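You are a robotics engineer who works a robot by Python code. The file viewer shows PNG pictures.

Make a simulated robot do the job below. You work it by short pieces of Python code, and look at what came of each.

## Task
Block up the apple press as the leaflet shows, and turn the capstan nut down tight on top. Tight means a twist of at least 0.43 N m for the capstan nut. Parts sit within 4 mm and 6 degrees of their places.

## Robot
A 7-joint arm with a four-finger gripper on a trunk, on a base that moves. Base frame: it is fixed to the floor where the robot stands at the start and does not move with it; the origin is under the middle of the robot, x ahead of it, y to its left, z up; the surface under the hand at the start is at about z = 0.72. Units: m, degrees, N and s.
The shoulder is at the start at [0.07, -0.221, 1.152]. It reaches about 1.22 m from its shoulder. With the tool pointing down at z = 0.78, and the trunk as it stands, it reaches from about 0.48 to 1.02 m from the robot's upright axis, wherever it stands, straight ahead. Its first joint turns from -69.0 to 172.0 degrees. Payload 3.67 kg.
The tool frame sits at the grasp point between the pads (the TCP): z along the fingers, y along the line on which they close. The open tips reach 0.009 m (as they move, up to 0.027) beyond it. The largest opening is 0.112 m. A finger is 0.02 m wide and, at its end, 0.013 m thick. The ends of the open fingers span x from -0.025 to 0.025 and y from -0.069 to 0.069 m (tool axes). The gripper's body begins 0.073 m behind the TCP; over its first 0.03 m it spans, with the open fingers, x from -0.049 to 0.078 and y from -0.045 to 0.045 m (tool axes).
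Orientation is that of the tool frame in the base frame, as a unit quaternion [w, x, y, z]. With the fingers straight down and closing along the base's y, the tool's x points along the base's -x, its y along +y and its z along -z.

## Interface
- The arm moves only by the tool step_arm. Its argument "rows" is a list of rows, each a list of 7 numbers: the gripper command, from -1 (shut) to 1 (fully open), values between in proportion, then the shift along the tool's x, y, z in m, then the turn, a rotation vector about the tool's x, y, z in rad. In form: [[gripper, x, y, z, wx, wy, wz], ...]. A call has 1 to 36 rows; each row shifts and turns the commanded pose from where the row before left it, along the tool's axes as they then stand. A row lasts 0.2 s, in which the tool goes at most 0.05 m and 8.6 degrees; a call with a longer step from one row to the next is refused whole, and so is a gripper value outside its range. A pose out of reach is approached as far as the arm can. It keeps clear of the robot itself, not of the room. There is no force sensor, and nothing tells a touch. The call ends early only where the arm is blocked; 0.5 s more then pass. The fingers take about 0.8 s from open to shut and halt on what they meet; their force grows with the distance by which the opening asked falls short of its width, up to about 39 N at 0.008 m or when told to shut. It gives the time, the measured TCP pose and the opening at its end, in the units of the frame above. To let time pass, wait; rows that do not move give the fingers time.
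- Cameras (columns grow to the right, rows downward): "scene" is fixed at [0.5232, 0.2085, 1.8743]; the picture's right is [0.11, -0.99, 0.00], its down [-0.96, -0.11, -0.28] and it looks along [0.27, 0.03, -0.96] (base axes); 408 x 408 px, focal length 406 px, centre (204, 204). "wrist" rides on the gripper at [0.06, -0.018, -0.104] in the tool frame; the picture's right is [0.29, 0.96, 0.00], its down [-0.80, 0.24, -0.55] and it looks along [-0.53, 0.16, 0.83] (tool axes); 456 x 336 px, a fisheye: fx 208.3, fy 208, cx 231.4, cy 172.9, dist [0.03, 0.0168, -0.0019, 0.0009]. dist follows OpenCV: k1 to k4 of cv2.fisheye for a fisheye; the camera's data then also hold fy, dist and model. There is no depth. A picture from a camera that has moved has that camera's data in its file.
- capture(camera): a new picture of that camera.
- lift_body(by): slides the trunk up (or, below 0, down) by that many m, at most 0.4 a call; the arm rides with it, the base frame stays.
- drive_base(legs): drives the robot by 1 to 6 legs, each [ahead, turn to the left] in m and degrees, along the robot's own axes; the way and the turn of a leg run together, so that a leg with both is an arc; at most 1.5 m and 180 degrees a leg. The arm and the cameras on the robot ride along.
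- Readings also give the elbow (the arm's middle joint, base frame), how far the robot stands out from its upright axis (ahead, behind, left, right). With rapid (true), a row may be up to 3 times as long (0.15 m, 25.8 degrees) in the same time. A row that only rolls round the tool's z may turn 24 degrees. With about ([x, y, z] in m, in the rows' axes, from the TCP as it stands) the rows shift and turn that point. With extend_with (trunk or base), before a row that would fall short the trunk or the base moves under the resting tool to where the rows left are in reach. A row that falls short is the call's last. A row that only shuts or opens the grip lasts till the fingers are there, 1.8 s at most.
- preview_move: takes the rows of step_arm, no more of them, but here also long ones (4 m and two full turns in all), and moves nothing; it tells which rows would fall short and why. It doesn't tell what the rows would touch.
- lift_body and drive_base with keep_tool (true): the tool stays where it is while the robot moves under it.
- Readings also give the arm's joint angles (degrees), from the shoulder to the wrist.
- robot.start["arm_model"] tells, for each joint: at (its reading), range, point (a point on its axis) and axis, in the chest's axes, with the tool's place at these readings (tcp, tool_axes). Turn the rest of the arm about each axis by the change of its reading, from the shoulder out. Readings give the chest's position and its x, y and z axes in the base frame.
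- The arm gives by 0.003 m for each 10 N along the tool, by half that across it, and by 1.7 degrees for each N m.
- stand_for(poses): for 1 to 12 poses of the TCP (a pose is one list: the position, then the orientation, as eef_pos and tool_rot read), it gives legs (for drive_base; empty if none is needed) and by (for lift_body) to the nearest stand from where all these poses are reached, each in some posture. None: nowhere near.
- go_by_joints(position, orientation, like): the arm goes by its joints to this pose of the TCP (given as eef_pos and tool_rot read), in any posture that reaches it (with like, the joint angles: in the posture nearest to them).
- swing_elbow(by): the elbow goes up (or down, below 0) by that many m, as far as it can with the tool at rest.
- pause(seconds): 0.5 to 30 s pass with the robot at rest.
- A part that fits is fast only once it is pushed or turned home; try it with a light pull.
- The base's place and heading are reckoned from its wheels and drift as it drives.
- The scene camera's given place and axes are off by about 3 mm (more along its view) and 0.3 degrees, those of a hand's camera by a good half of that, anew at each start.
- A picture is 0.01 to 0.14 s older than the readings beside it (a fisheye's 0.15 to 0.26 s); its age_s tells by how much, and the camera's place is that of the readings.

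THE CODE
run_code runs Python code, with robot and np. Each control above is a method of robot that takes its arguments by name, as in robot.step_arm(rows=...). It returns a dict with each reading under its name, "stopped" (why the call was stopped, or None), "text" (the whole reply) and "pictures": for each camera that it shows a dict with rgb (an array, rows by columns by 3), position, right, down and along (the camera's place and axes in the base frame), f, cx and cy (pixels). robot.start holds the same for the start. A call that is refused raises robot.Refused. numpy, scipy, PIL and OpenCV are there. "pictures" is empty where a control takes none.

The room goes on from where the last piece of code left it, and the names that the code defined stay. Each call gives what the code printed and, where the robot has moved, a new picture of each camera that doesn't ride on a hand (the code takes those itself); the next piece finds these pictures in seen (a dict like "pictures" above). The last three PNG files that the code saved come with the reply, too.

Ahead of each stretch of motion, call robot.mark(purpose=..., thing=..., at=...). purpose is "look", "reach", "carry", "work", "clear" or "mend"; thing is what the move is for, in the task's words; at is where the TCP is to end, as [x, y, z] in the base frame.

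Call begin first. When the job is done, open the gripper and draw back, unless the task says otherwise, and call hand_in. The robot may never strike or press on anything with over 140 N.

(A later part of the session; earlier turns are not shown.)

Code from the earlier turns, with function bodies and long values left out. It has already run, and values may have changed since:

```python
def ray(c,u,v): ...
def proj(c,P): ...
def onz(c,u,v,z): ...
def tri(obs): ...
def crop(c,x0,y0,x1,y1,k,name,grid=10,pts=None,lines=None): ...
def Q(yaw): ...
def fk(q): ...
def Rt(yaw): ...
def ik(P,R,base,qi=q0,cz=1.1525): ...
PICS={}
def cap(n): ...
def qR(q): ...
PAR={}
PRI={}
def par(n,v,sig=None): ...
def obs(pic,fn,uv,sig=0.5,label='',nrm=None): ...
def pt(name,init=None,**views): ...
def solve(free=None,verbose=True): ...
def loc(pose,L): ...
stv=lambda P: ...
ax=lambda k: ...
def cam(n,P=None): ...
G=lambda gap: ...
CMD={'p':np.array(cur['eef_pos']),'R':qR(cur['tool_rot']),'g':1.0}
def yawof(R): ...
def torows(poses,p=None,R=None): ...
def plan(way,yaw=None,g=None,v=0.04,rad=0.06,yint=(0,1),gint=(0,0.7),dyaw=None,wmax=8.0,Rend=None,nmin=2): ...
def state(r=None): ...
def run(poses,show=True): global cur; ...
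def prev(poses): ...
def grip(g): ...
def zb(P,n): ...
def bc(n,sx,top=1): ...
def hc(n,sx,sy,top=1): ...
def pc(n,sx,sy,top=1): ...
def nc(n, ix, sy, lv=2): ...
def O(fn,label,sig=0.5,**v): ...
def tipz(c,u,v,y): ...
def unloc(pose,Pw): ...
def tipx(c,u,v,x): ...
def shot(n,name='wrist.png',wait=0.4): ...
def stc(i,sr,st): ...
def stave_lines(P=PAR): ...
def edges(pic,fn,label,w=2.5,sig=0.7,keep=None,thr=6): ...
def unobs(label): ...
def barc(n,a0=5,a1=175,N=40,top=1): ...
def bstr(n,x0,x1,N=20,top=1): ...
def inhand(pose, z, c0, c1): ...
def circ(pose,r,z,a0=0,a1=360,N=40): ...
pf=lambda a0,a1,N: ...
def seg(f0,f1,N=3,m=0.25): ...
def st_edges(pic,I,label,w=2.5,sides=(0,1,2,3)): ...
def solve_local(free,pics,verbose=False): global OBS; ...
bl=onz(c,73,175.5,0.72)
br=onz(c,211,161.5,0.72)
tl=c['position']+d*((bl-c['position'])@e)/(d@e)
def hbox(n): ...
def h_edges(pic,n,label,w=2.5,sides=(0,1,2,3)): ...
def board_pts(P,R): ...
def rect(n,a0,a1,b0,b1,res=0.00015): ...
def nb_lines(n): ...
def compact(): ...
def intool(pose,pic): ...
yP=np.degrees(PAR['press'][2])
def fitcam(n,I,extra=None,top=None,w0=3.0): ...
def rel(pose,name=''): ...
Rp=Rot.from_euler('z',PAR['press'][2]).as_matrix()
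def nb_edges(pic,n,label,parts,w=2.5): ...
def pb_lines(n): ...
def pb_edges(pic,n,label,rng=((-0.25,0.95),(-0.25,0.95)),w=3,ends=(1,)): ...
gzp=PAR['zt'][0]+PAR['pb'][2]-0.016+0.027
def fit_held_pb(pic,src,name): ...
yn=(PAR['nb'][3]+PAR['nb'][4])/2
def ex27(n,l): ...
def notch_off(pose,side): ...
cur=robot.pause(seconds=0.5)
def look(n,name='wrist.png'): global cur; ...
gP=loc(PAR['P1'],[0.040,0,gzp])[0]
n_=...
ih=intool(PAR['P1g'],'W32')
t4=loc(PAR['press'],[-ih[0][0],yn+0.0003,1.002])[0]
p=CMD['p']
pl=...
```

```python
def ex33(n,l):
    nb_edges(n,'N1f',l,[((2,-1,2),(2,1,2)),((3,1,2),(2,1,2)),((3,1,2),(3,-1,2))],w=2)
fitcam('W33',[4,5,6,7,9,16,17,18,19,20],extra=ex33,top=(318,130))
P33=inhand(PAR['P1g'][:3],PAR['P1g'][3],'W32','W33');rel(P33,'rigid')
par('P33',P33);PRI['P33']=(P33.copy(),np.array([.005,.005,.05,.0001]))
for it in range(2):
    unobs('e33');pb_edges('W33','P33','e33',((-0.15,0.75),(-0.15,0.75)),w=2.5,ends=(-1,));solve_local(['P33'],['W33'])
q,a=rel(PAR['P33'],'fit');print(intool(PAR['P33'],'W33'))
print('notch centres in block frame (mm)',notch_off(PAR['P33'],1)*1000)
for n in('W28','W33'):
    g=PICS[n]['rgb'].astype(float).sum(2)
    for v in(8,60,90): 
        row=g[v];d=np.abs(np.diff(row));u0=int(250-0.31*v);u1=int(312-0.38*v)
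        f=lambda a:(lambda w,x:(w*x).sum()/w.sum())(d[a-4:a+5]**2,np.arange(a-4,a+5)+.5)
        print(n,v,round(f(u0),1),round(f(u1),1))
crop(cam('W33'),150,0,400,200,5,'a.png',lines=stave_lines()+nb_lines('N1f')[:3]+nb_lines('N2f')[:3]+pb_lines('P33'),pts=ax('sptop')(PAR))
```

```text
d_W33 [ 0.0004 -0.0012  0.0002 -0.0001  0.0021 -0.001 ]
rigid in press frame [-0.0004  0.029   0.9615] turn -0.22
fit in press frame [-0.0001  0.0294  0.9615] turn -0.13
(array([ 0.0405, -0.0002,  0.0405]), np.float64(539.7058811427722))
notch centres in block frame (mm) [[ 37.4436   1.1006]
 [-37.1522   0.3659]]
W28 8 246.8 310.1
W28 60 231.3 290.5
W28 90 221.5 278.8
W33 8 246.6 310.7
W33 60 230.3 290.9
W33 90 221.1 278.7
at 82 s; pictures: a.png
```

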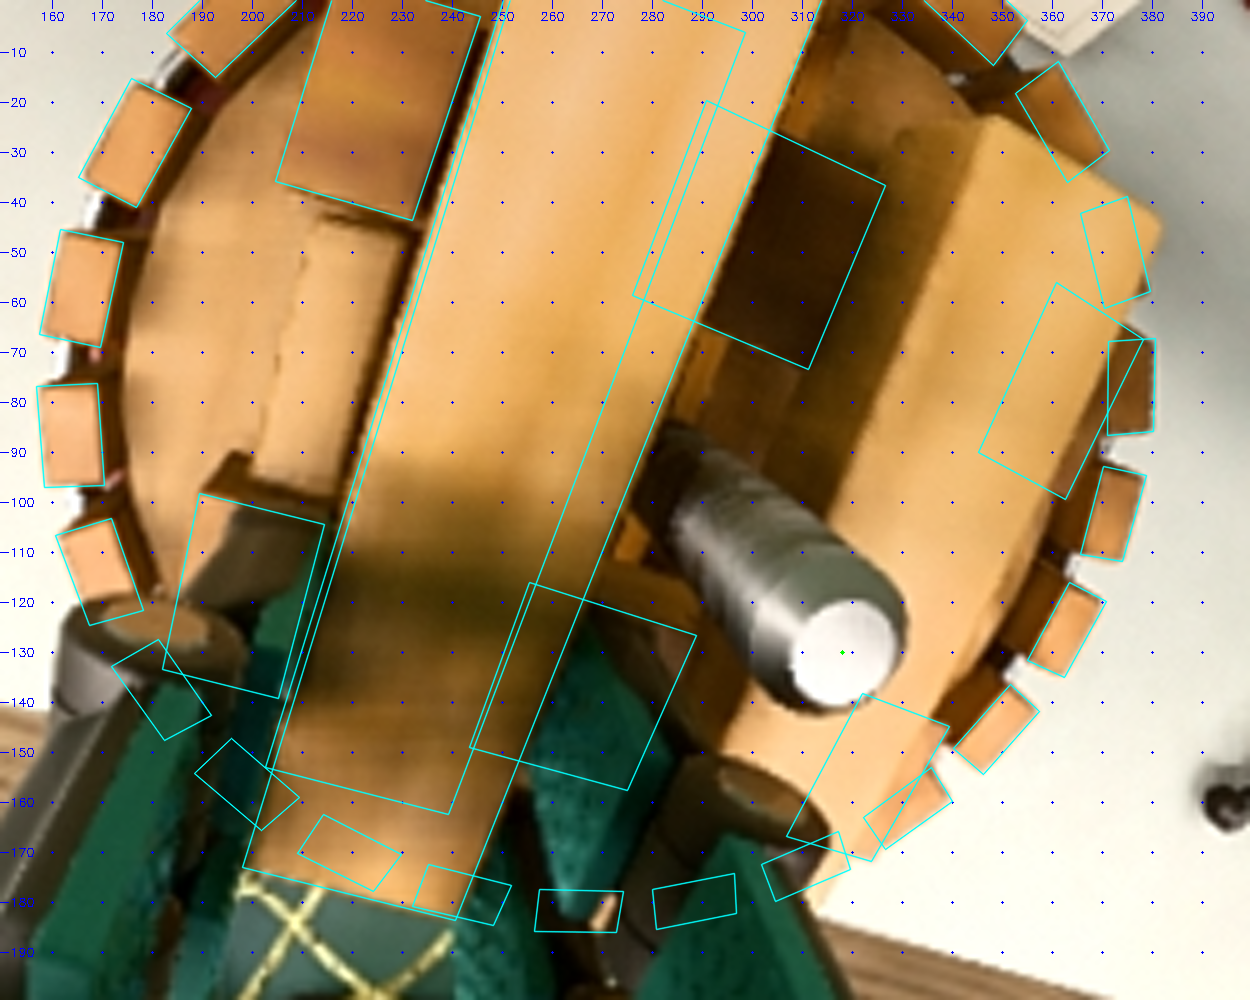

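```python
p=CMD['p'];sh=Rp@[-0.0006,0.0002,0]
run(plan([p+sh+[0,0,-0.003],p+sh+[0,0,-0.0105]],v=0.005,rad=0.001,dyaw=0.5,yint=(0,0.25)))
W34=look('W34')
fitcam('W34',[4,5,6,7,9,16,17,18,19,20],extra=ex33)
par('P34',inhand(PAR['P33'][:3],PAR['P33'][3],'W33','W34'));q,a=rel(PAR['P34'])
print('notch centres in block frame (mm)',notch_off(PAR['P34'],1)*1000)
crop(cam('W34'),150,0,400,200,5,'a.png',lines=stave_lines()+nb_lines('N1f')[:3]+nb_lines('N2f')[:3]+pb_lines('P34'),pts=ax('sptop')(PAR))
```

```text
t 83.3 pos [0.7365, 0.3597, 0.9914] err mm [ 1.2 -0.7 -0.1] yaw -167.48 roterr [-0.06 -0.47 -0.18] gap 0.0301 q [126.9, 8.9, 54.6, 104.2, -56.3, -58.7, -99.1] stopped None
W34 cam vs last reading [0.4 0.7 0.8]
d_W34 [-0.0006  0.0003 -0.0003 -0.0006  0.0005 -0.0011]
 in press frame [0.0007 0.0303 0.9516] turn 0.39
notch centres in block frame (mm) [[ 36.6802  -0.195 ]
 [-37.9191  -0.2517]]
at 84 s; pictures: scene, wrist.png, a.png
```

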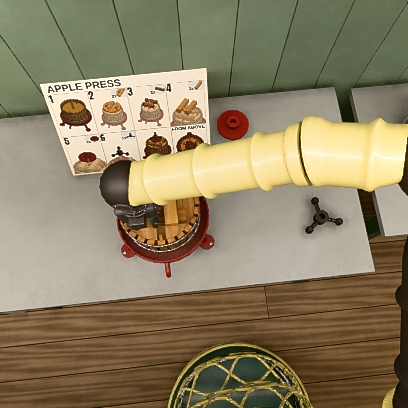

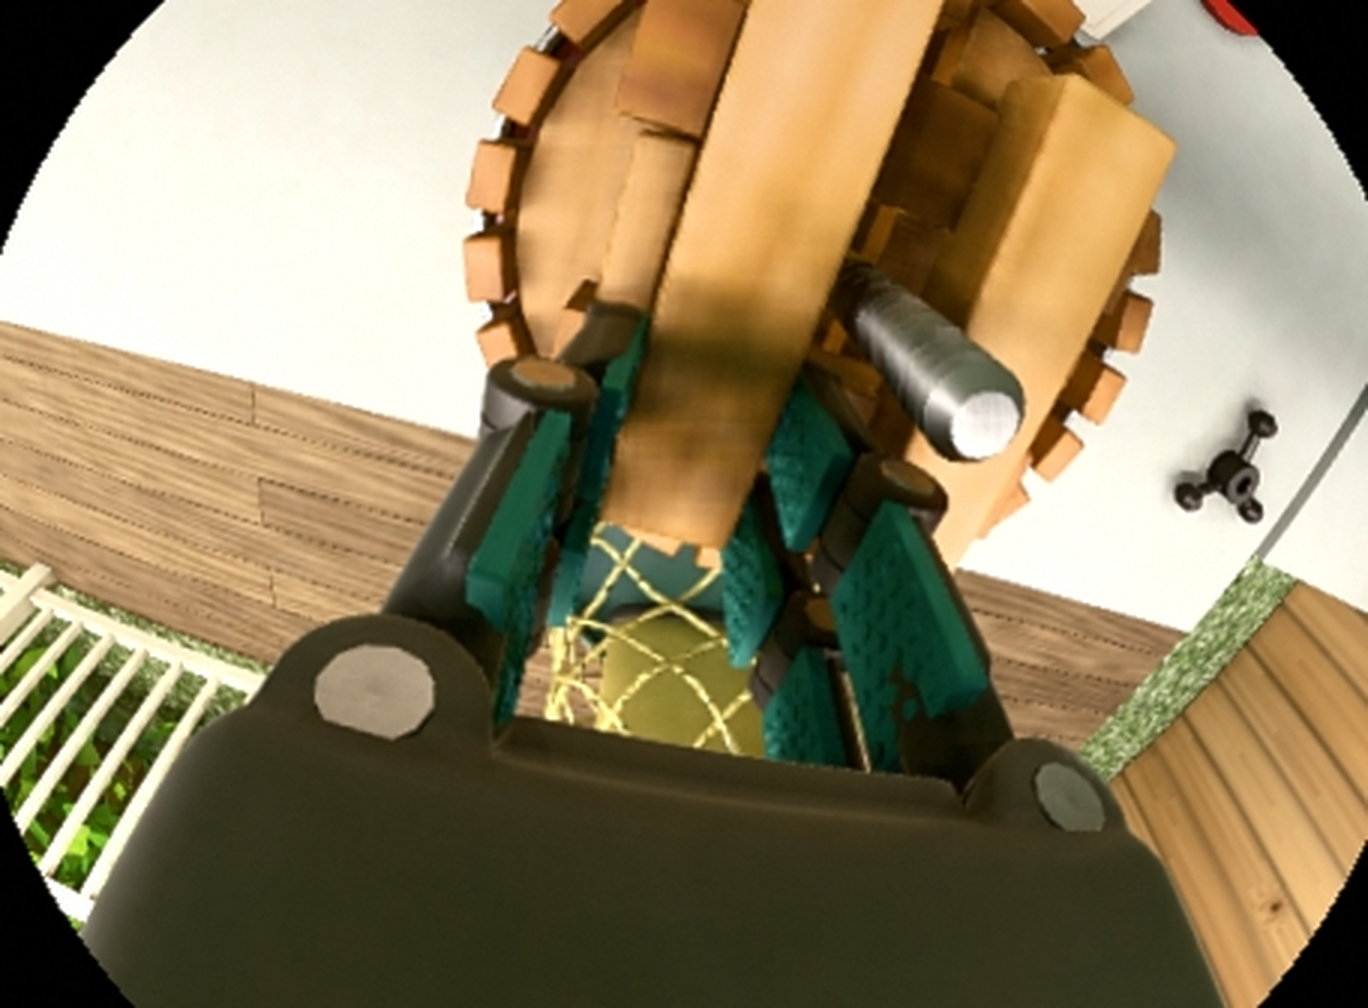

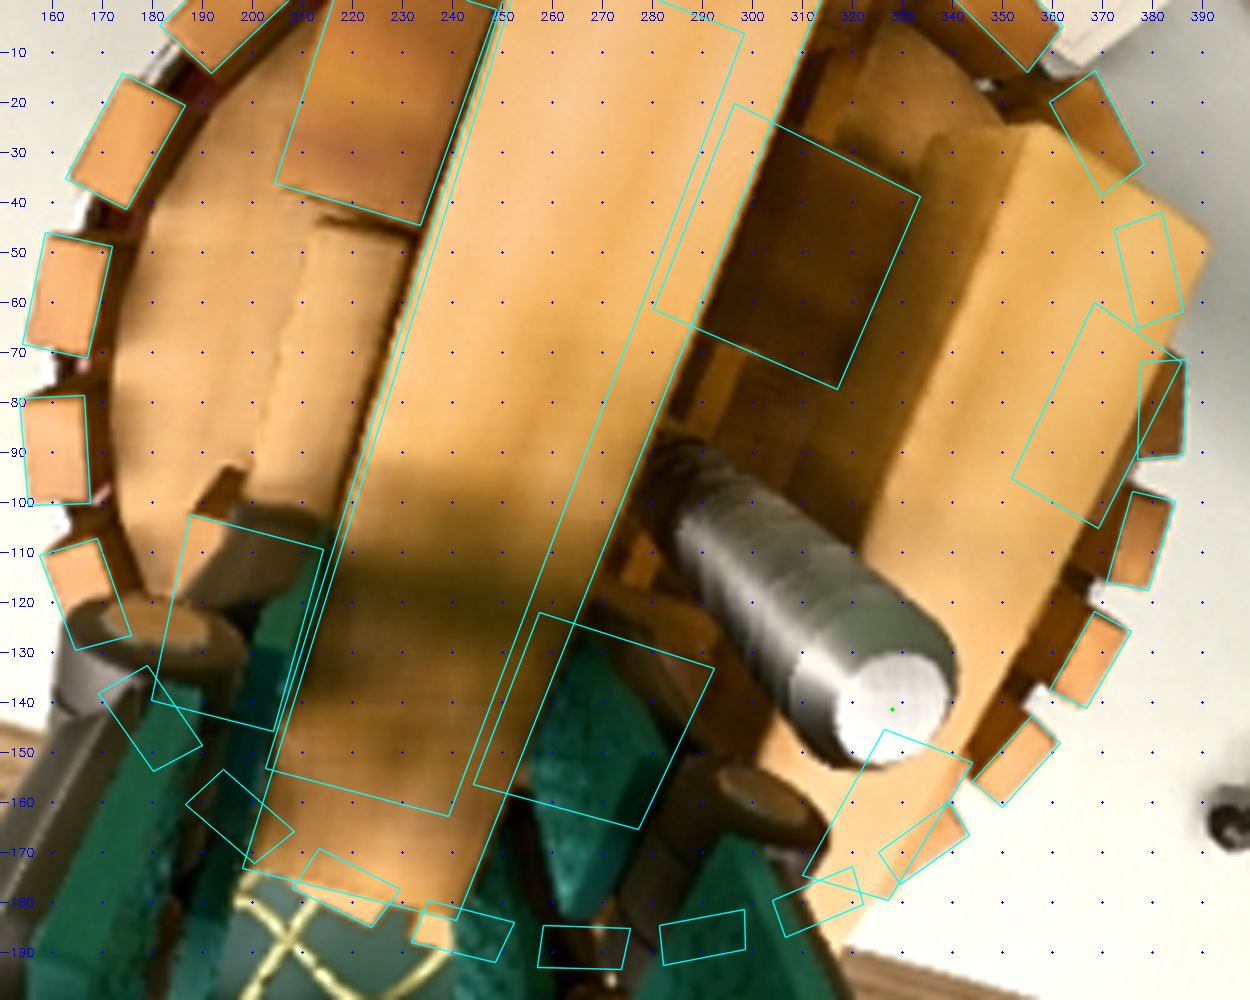

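```python
run(plan([CMD['p']+Rp@[-0.001,-0.0002,-0.0045]],v=0.005,nmin=1))
robot.mark(purpose='clear',thing='second plain block',at=[0.73,0.36,1.06])
grip(G(0.040))
W35=shot('W35','a.png',wait=0)
fitcam('W35',[4,5,6,7,9,16,17,18,19,20],extra=ex33)
par('P1f',inhand(PAR['P33'][:3],PAR['P33'][3],'W33','W35'));PRI['P1f']=(np.array([*PAR['P1f'][:3],0.9475]),np.array([.003,.003,.03,.002]))
for it in range(2):
    unobs('e35');pb_edges('W35','P1f','e35',((-0.15,0.7),(-0.15,0.7)),w=3,ends=(-1,));solve_local(['P1f'],['W35'])
rel(PAR['P1f'],'P1 final')
# plate: x,y ; disc radius, disc thickness, boss radius, boss top height, hole radius
par('PL',[1.128,0.179,0.0]);PRI['PL']=(PAR['PL'].copy(),np.array([1,1,1e-4]));par('plate',[0.048,0.008,0.019,0.03,0.009])
def plc(n,ri,zi,a0=0,a1=360,N=30): return lambda P:circ(P[n],P['plate'][ri],zb(P,n)+(0 if zi is None else P['plate'][zi]),a0,a1,N)
O(lambda P:loc(P['PL'],[0,0,P['zt'][0]+P['plate'][3]]),'plc',0.7,W8=(356.5,177.7),W9=(378.5,206.7),S0=(232.7,120.7),W0=(236.3,226.5),W5=(128,190.5),W17=(394.3,10.7))
solve_local(['PL','plate'],['W8','W9','S0','W0','W5','W17']);print(PAR['PL'],PAR['plate'])
def pl_lines(n): return [plc(n,0,1)(PAR),plc(n,0,None)(PAR),plc(n,2,3)(PAR),plc(n,2,1)(PAR),plc(n,4,3)(PAR)]
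crop(cam('W9'),315,140,420,240,10,'b.png',lines=pl_lines('PL'))
crop(cam('W8'),305,120,400,210,10,'c.png',lines=pl_lines('PL'))
```

```text
t 84.5 pos [0.7339, 0.3603, 0.9885] err mm [-0.5  0.3  1.5] yaw -167.48 roterr [-0.06 -0.47 -0.18] gap 0.0301 q [126.7, 8.8, 54.3, 104.4, -56.6, -58.3, -98.8] stopped None
t 85.0 pos [0.7341, 0.3602, 0.9882] err mm [-0.3  0.2  1.2] yaw -167.48 roterr [-0.06 -0.47 -0.18] gap 0.0403 q [126.7, 8.8, 54.3, 104.4, -56.5, -58.3, -98.9] stopped None
W35 cam vs last reading [ 0.7 -0.2 -1.1]
d_W35 [-0.      0.0001  0.0001 -0.0014  0.0011  0.    ]
P1 final in press frame [-0.0005  0.0305  0.9472] turn 0.27
[1.1192 0.1722 0.    ] [0.048  0.008  0.019  0.0271 0.009 ]
at 85 s; pictures: scene, a.png, b.png, c.png
```

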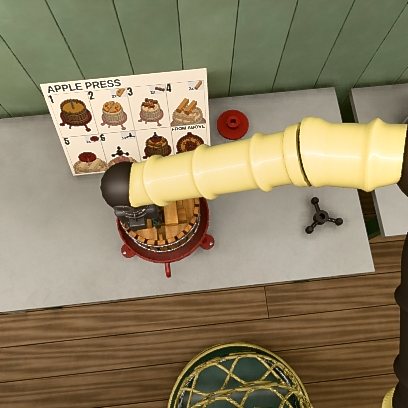

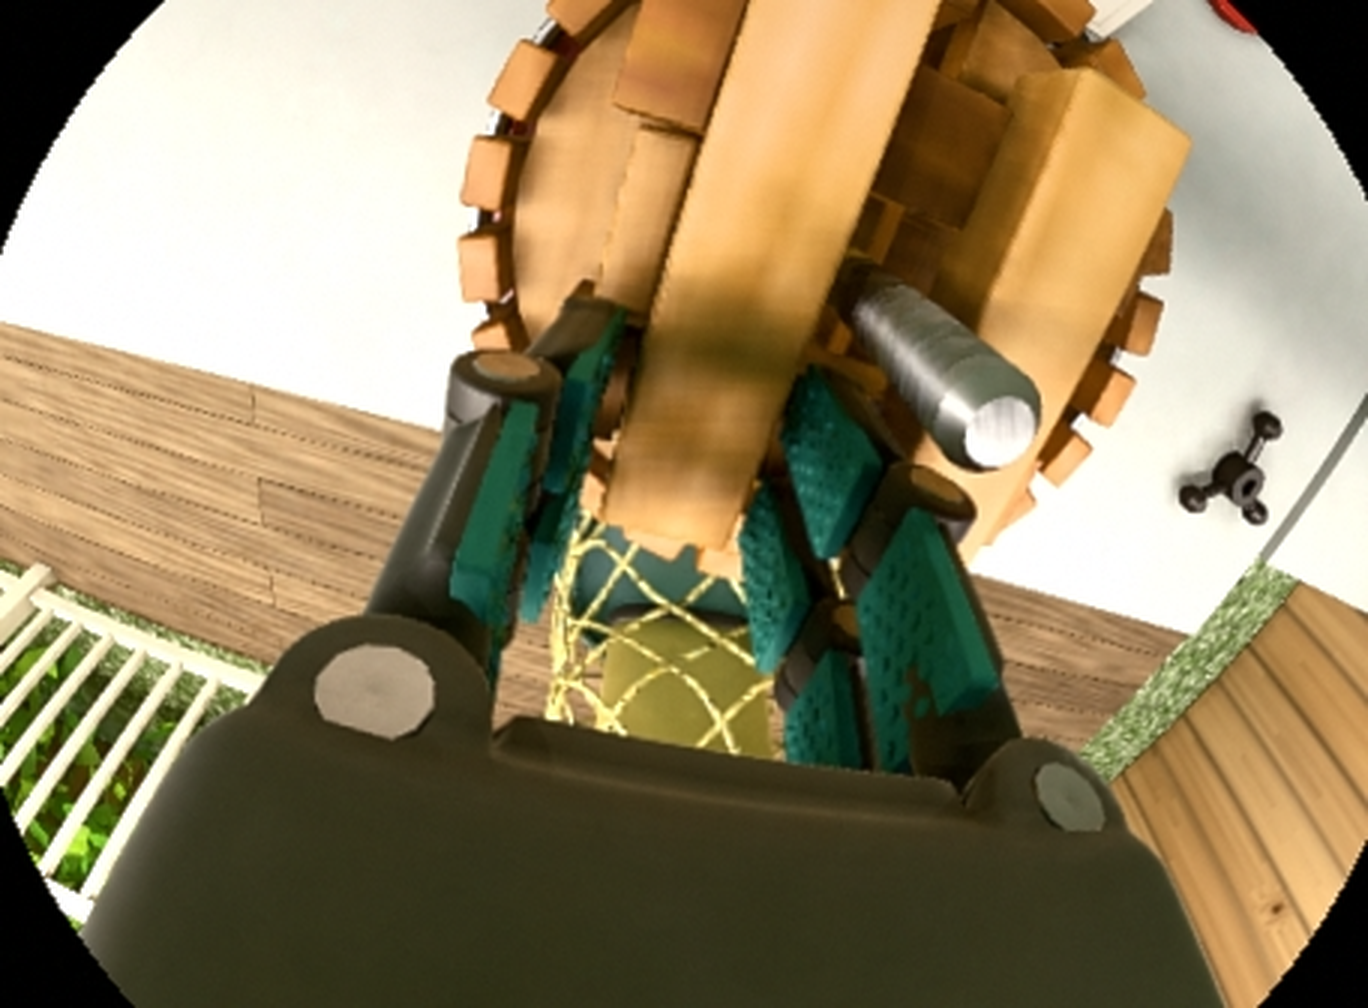

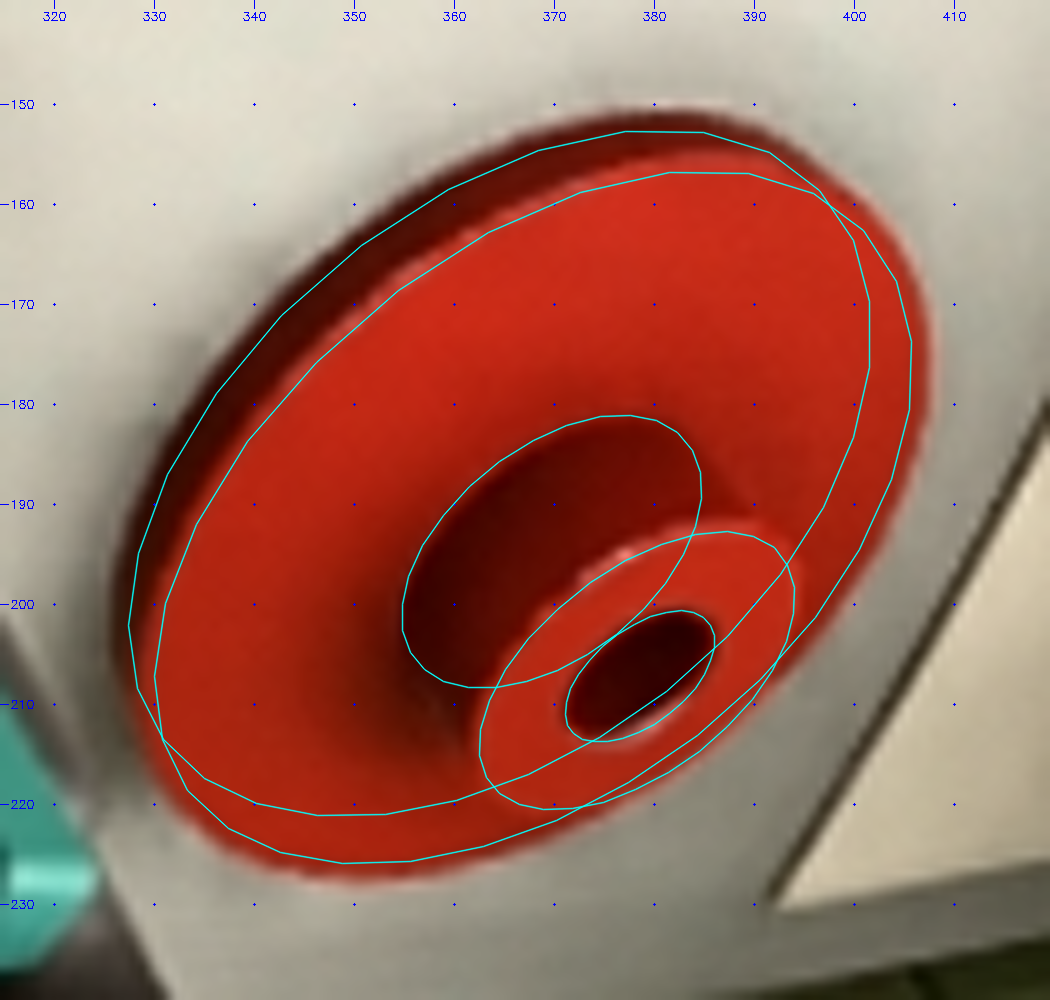

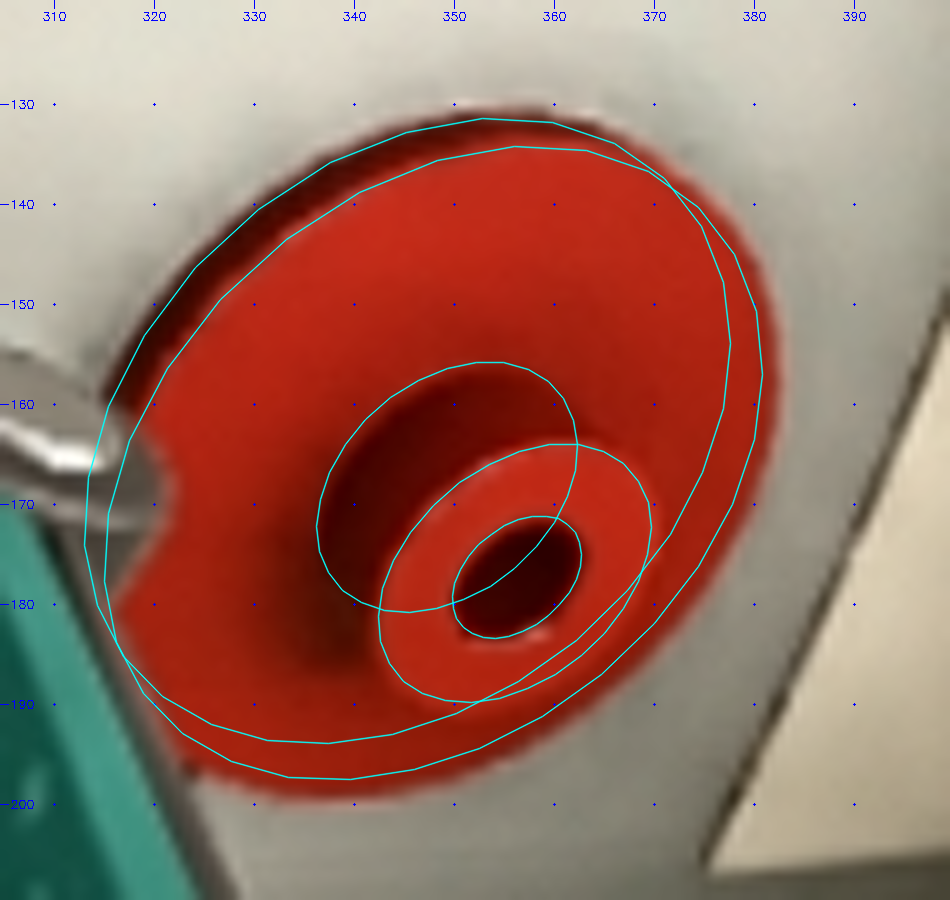

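```python
for it in range(2):
    unobs('ple')
    for n,rng in(('W8',(-130,60)),('W9',(-150,150))):
        edges(n,plc('PL',0,1,*rng,30),'ple',w=3);edges(n,plc('PL',2,3,170,300,12),'ple',w=1.5);edges(n,plc('PL',4,3,0,345,20),'ple',w=1.5)
    edges('W9',plc('PL',0,None,190,300,12),'ple',w=2)
    solve_local(['PL','plate'],['W8','W9','S0','W0','W5','W17'])
print(PAR['PL'],PAR['plate'])
gL=np.array([*PAR['PL'][:2],0.82])
robot.mark(purpose='reach',thing='red plate',at=[float(gL[0]),float(gL[1]),0.758])
p=CMD['p']
pl=plan([p+Rp@[-0.006,0,0.10],[0.97,0.16,1.06],gL+[-0.01,-0.012,0.12],gL],yaw=yP+178,rad=0.05,g=G(0.060),gint=(0.2,0.7))
ex_=np.array([np.cos(PAR['press'][2]),np.sin(PAR['press'][2]),0]);ey_=np.array([-ex_[1],ex_[0],0]);tr_=tl+br-bl
for P,R,g in pl: print(P,unloc(PAR['press'],P)[0][:2],'s %.3f side %.3f'%((P-br)@ex_,(br-P)@ey_))
prev(pl)
```

```text
[1.1197 0.1729 0.    ] [0.0507 0.0081 0.02   0.0264 0.0086]
[0.7335 0.3598 1.0029] [-0.0426  0.0301] s -0.223 side -0.186
[0.7316 0.3594 1.0348] [-0.0445  0.0301] s -0.225 side -0.186
[0.7381 0.3517 1.0723] [-0.0397  0.0213] s -0.220 side -0.177
[0.7663 0.3277 1.0827] [-0.0171 -0.0081] s -0.198 side -0.148
[0.797  0.3024 1.0793] [ 0.0077 -0.0392] s -0.173 side -0.117
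[0.8277 0.2771 1.0759] [ 0.0326 -0.0702] s -0.148 side -0.086
[0.8584 0.2519 1.0725] [ 0.0574 -0.1013] s -0.123 side -0.055
[0.8891 0.2266 1.069 ] [ 0.0822 -0.1323] s -0.098 side -0.024
[0.9198 0.2013 1.0656] [ 0.107  -0.1633] s -0.074 side 0.007
[0.9512 0.1776 1.0602] [ 0.1329 -0.1931] s -0.048 side 0.037
[0.9847 0.1631 1.0446] [ 0.1627 -0.2141] s -0.018 side 0.058
[1.0161 0.1603 1.0204] [ 0.1928 -0.2234] s 0.012 side 0.067
[1.0463 0.1605 0.9944] [ 0.2225 -0.2294] s 0.042 side 0.073
[1.0765 0.1607 0.9683] [ 0.252  -0.2354] s 0.071 side 0.079
[1.1006 0.162  0.9368] [ 0.2759 -0.2391] s 0.095 side 0.083
[1.1128 0.165  0.8991] [ 0.2884 -0.2387] s 0.108 side 0.083
[1.1164 0.1689 0.8596] [ 0.2927 -0.2356] s 0.112 side 0.079
[1.1186 0.1715 0.8332] [ 0.2954 -0.2335] s 0.115 side 0.077
[1.1197 0.1729 0.82  ] [ 0.2968 -0.2324] s 0.116 side 0.076
19 rows; every row is in reach
at 85 s; pictures: scene
```

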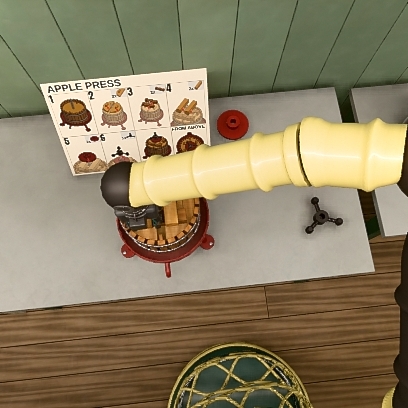

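```python
run(pl)
W36=look('W36')
for it in range(3):
    unobs('e36');n_=[edges('W36',plc('PL',2,3,0,345,24),'e36',w=3-it*.5,thr=3),edges('W36',plc('PL',4,3,0,345,20),'e36',w=3-it*.5),edges('W36',plc('PL',0,1,130,230,14),'e36',w=3-it*.5)];solve_local(['PL'],['W36'])
print(n_,PAR['PL'])
crop(cam('W36'),160,50,300,190,7,'a.png',lines=pl_lines('PL'))
```

```text
t 89.3 pos [1.121, 0.1717, 0.8229] err mm [ 1.3 -1.2  2.9] yaw -170.13 roterr [ 0.02 -0.23 -0.02] gap 0.0602 q [103.5, 21.7, 47.6, 65.2, -60.4, -63.2, -138.6] stopped None
W36 cam vs last reading [-0.9  0.6  0.4]
[23, 20, 12] [ 1.1175  0.1721 -0.    ]
at 90 s; pictures: scene, wrist.png, a.png
```

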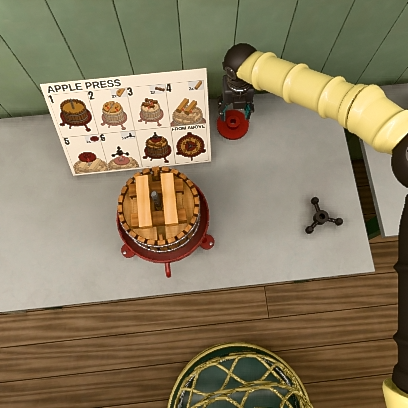

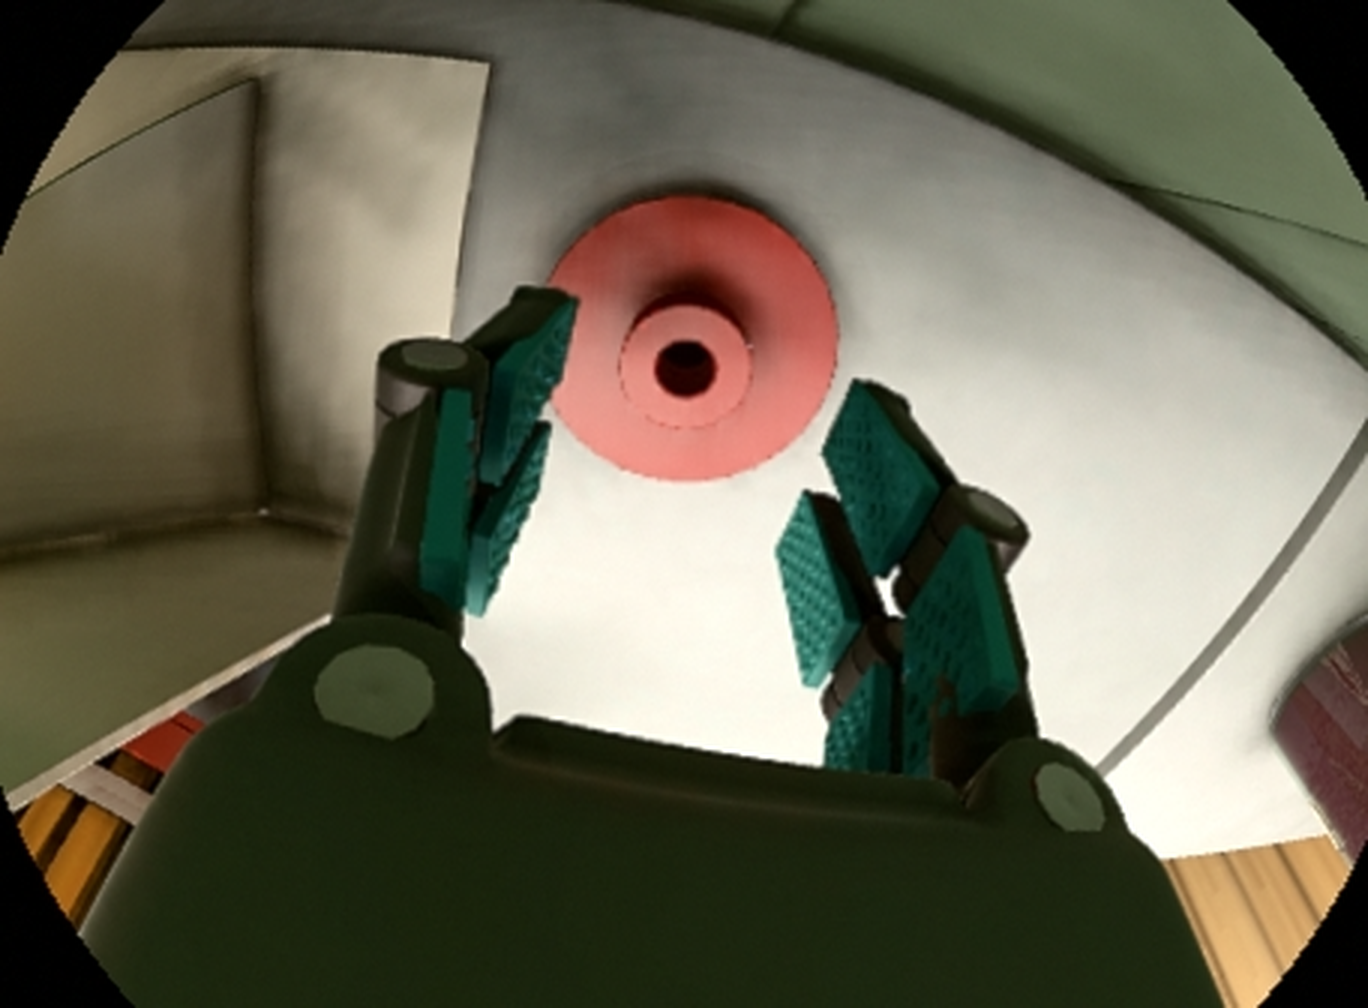

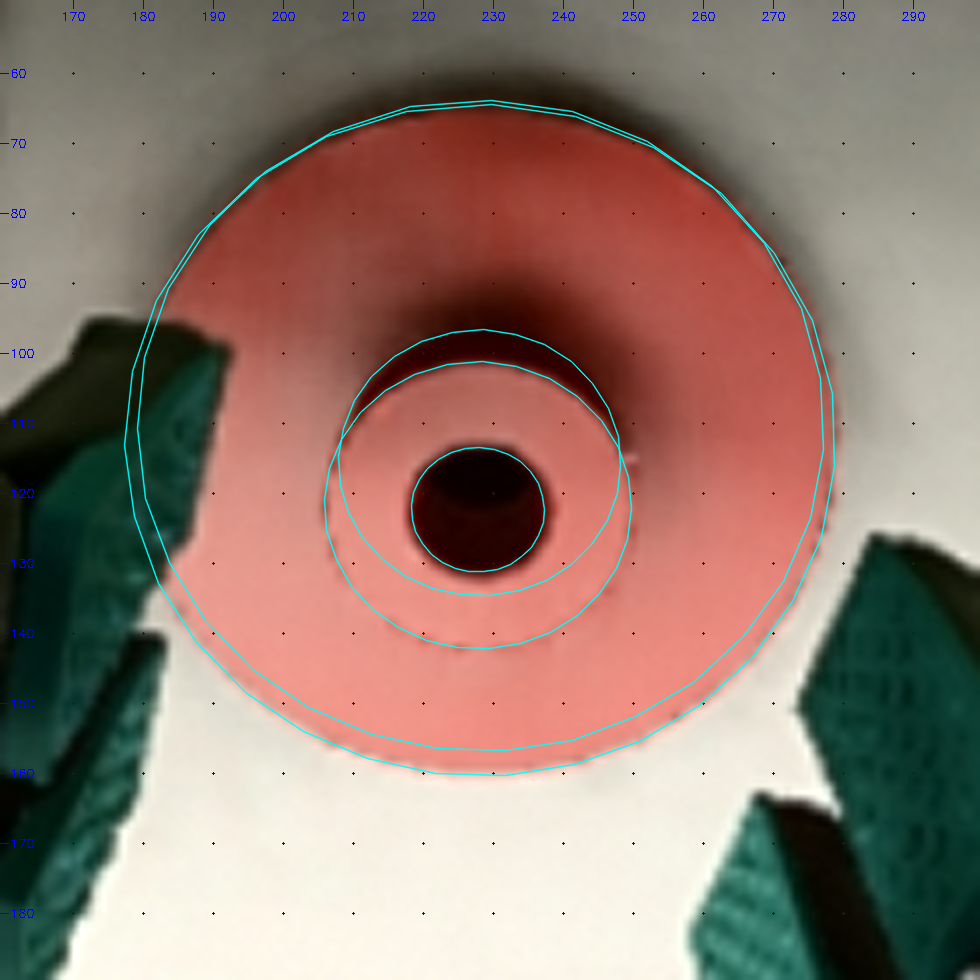

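```python
PAR['plate'][4]=0.0092
gL=np.array([*PAR['PL'][:2],0.7565])+[-0.0004,0.0005,0]
run(plan([gL+[0,0,0.03],gL],v=0.022,g=G(0.055)))
grip(-1)
W37=look('W37','a.png')
assert 0.034<cur['finger_gap']<0.044
par('PLg',[*PAR['PL'],PAR['zt'][0]]);PRI['PLg']=(PAR['PLg'].copy(),np.array([.005,.005,1e-4,.0005]))
for it in range(3):
    unobs('e37');n_=[edges('W37',plc('PLg',2,3,-35,55,10),'e37',w=3-it*.5,thr=3),edges('W37',plc('PLg',2,3,150,230,10),'e37',w=3-it*.5,thr=3),edges('W37',plc('PLg',4,3,0,345,20),'e37',w=3-it*.5),edges('W37',plc('PLg',0,1,175,200,6),'e37',w=3-it*.5)];solve_local(['PLg'],['W37'])
ih=intool(PAR['PLg'],'W37');print(n_,PAR['PLg'],ih)
crop(cam('W37'),140,50,320,230,6,'b.png',lines=pl_lines('PLg'))
t5=np.array([*PAR['press'][:2],1.0235+0.008+ih[0][2]])-Rt(yP+178)@[ih[0][0],ih[0][1],0]
robot.mark(purpose='carry',thing='red plate',at=[float(t5[0]),float(t5[1]),1.014])
p=CMD['p']
pl=plan([p+[-0.003,-0.012,0.10],[0.98,0.145,1.07],t5+[0.003,-0.004,0.035],t5],rad=0.05,v=0.036)
for P,R,g in pl: print(P,unloc(PAR['press'],P)[0][:2],'s %.3f side %.3f'%((P-br)@ex_,(br-P)@ey_))
prev(pl)
```

```text
t 91.1 pos [1.1194, 0.1713, 0.7596] err mm [ 2.3 -1.3  3.1] yaw -170.02 roterr [-0.33 -0.14  0.09] gap 0.0546 q [99.0, 20.5, 46.9, 63.1, -61.5, -60.0, -138.6] stopped None
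t 91.8 pos [1.1199, 0.1708, 0.7593] err mm [ 2.8 -1.8  2.8] yaw -170.02 roterr [-0.34 -0.03  0.09] gap 0.0376 q [99.0, 20.5, 46.9, 63.0, -61.5, -60.0, -138.8] stopped None
W37 cam vs last reading [0.6 1.7 0.3]
[10, 10, 20, 6] [ 1.1186  0.171  -0.      0.7208] (array([-0.0005,  0.0002,  0.0383]), np.float64(170.13011653360098))
[1.1167 0.171  0.7704] [ 0.2935 -0.2337] s 0.113 side 0.078
[1.1159 0.1676 0.7982] [ 0.292  -0.2367] s 0.111 side 0.081
[1.113  0.1636 0.8328] [ 0.2884 -0.2401] s 0.108 side 0.084
[1.1038 0.1602 0.8663] [ 0.2787 -0.2415] s 0.098 side 0.085
[1.0883 0.1576 0.8975] [ 0.263  -0.2408] s 0.082 side 0.085
[1.0698 0.1555 0.9271] [ 0.2444 -0.2391] s 0.064 side 0.083
[1.0512 0.1533 0.9566] [ 0.2258 -0.2374] s 0.045 side 0.081
[1.0326 0.1511 0.9862] [ 0.2071 -0.2357] s 0.027 side 0.080
[1.0141 0.149  1.0158] [ 0.1885 -0.234 ] s 0.008 side 0.078
[0.9944 0.1486 1.0446] [ 0.1692 -0.2303] s -0.011 side 0.074
[0.9698 0.1591 1.0666] [ 0.1472 -0.215 ] s -0.033 side 0.059
[0.944  0.1802 1.0764] [ 0.1264 -0.1891] s -0.054 side 0.033
[0.9191 0.2044 1.0809] [ 0.107  -0.1602] s -0.074 side 0.004
[0.8943 0.2286 1.0853] [ 0.0877 -0.1314] s -0.093 side -0.025
[0.8695 0.2529 1.0897] [ 0.0684 -0.1026] s -0.112 side -0.054
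[0.8446 0.2771 1.0941] [ 0.0491 -0.0737] s -0.131 side -0.082
[0.8198 0.3013 1.0985] [ 0.0298 -0.0449] s -0.151 side -0.111
[0.7951 0.3256 1.0965] [ 0.0107 -0.016 ] s -0.170 side -0.140
[0.7836 0.3374 1.0811] [ 0.0018 -0.0021] s -0.179 side -0.154
[0.7819 0.3394 1.0698] [0.0005 0.0002] s -0.180 side -0.156
20 rows; every row is in reach
at 92 s; pictures: scene, a.png, b.png
```

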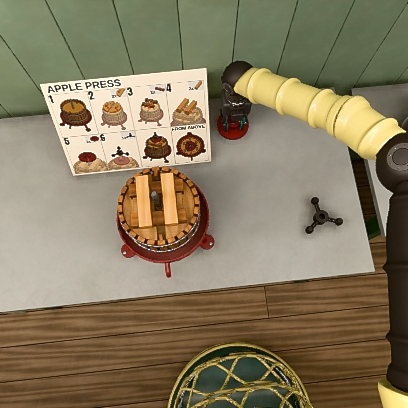

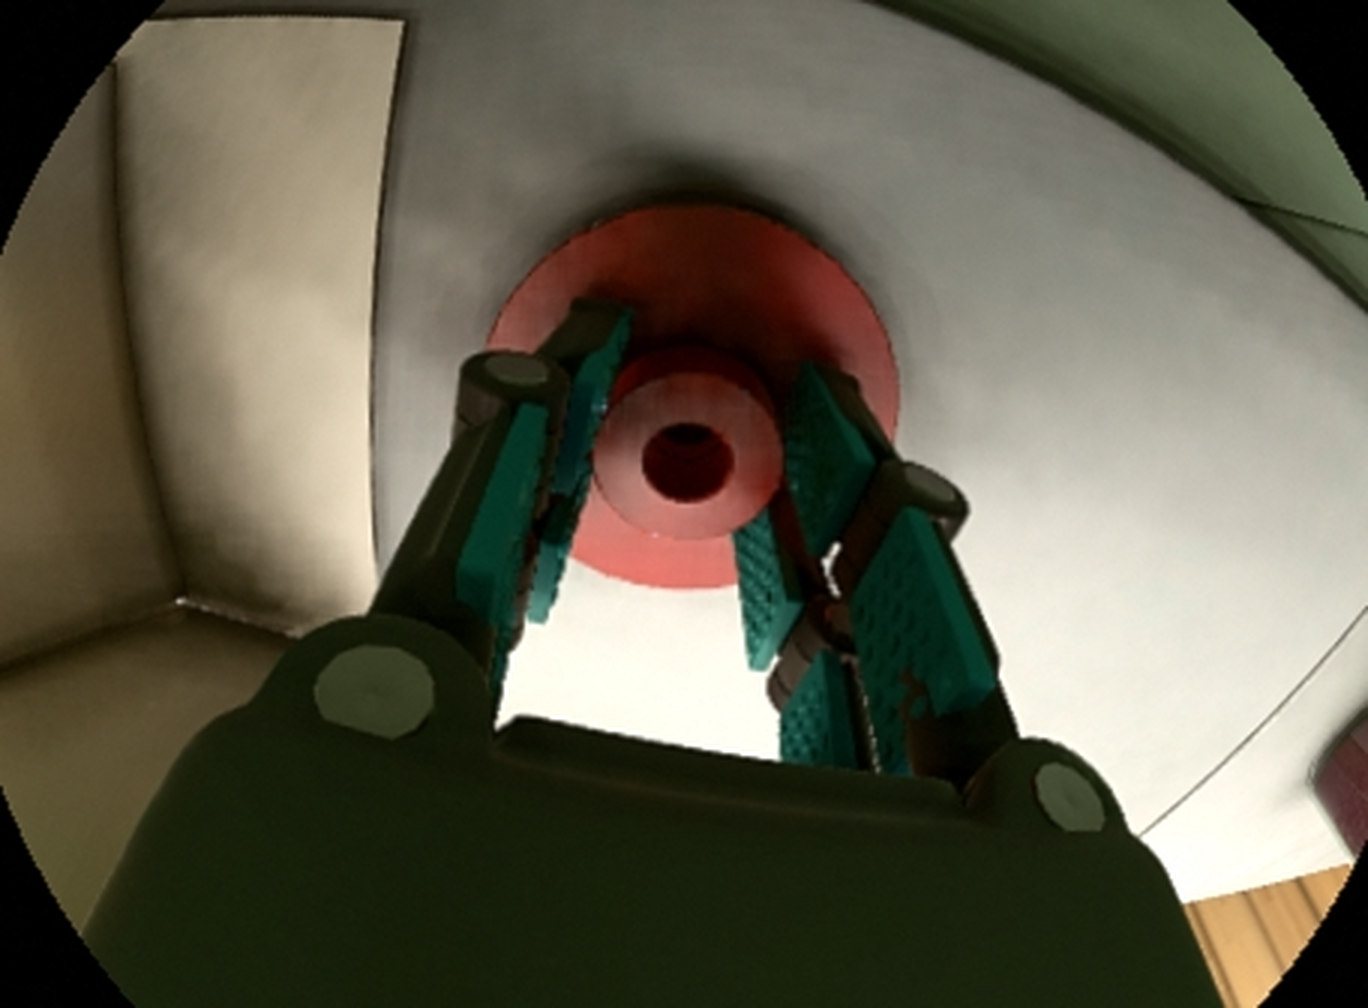

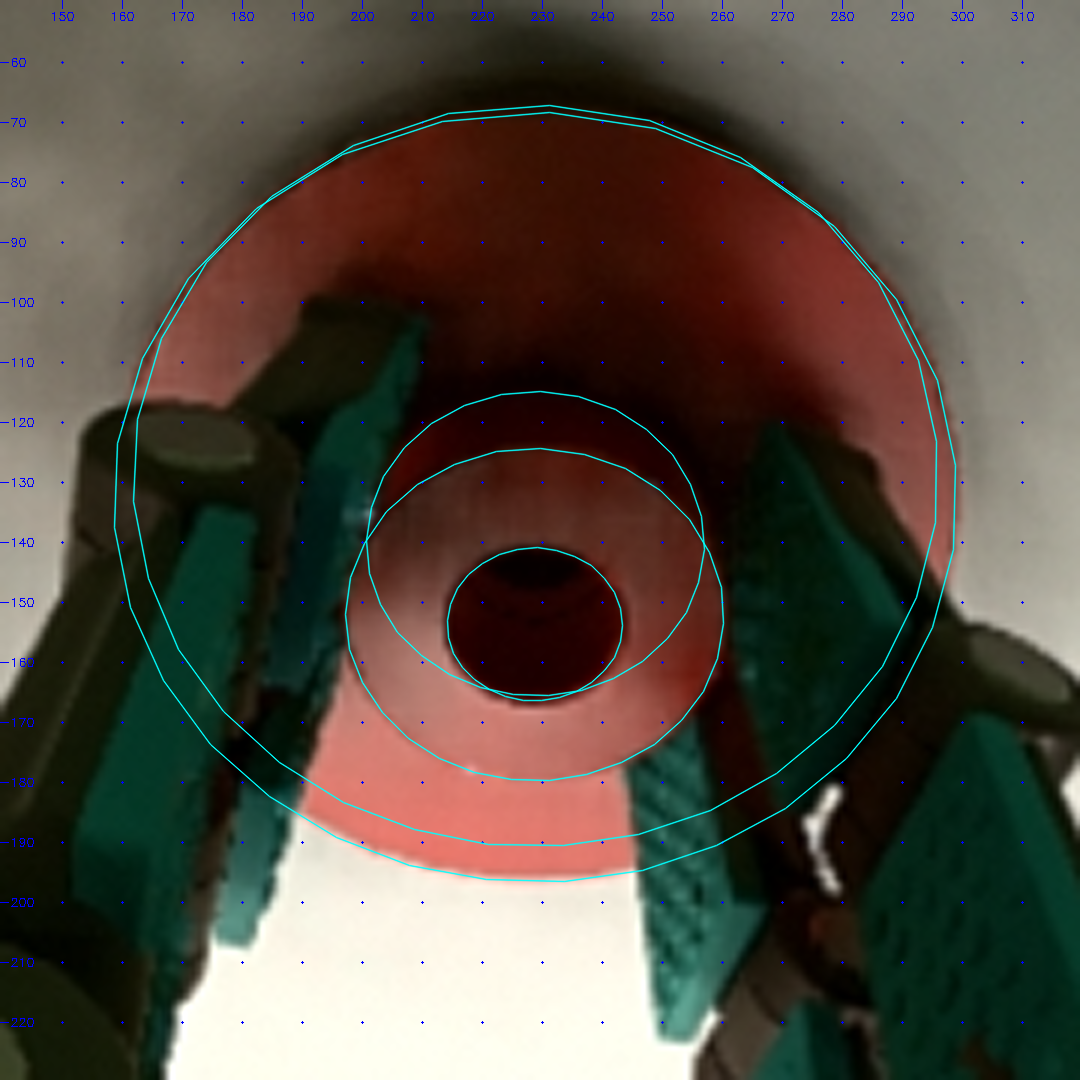

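```python
t5=t5+[0,0,0.003]
pl=plan([p+[-0.003,-0.012,0.10],[0.98,0.145,1.07],t5+[0.003,-0.004,0.035],t5],rad=0.05,v=0.034)
run(pl)
W38=look('W38')
crop(cam('W38'),130,20,340,230,5,'a.png',lines=stave_lines()+pb_lines('P1f')[:1]+pb_lines('P2f')[:1],pts=ax('sptop')(PAR))
```

```text
t 96.9 pos [0.7814, 0.3378, 1.0736] err mm [-0.5 -1.6  0.8] yaw -170.02 roterr [-0.33 -0.14  0.09] gap 0.0376 q [130.1, 13.4, 56.3, 100.0, -52.1, -66.3, -104.0] stopped None
W38 cam vs last reading [ 1.1  1.  -1.9]
at 97 s; pictures: scene, wrist.png, a.png
```

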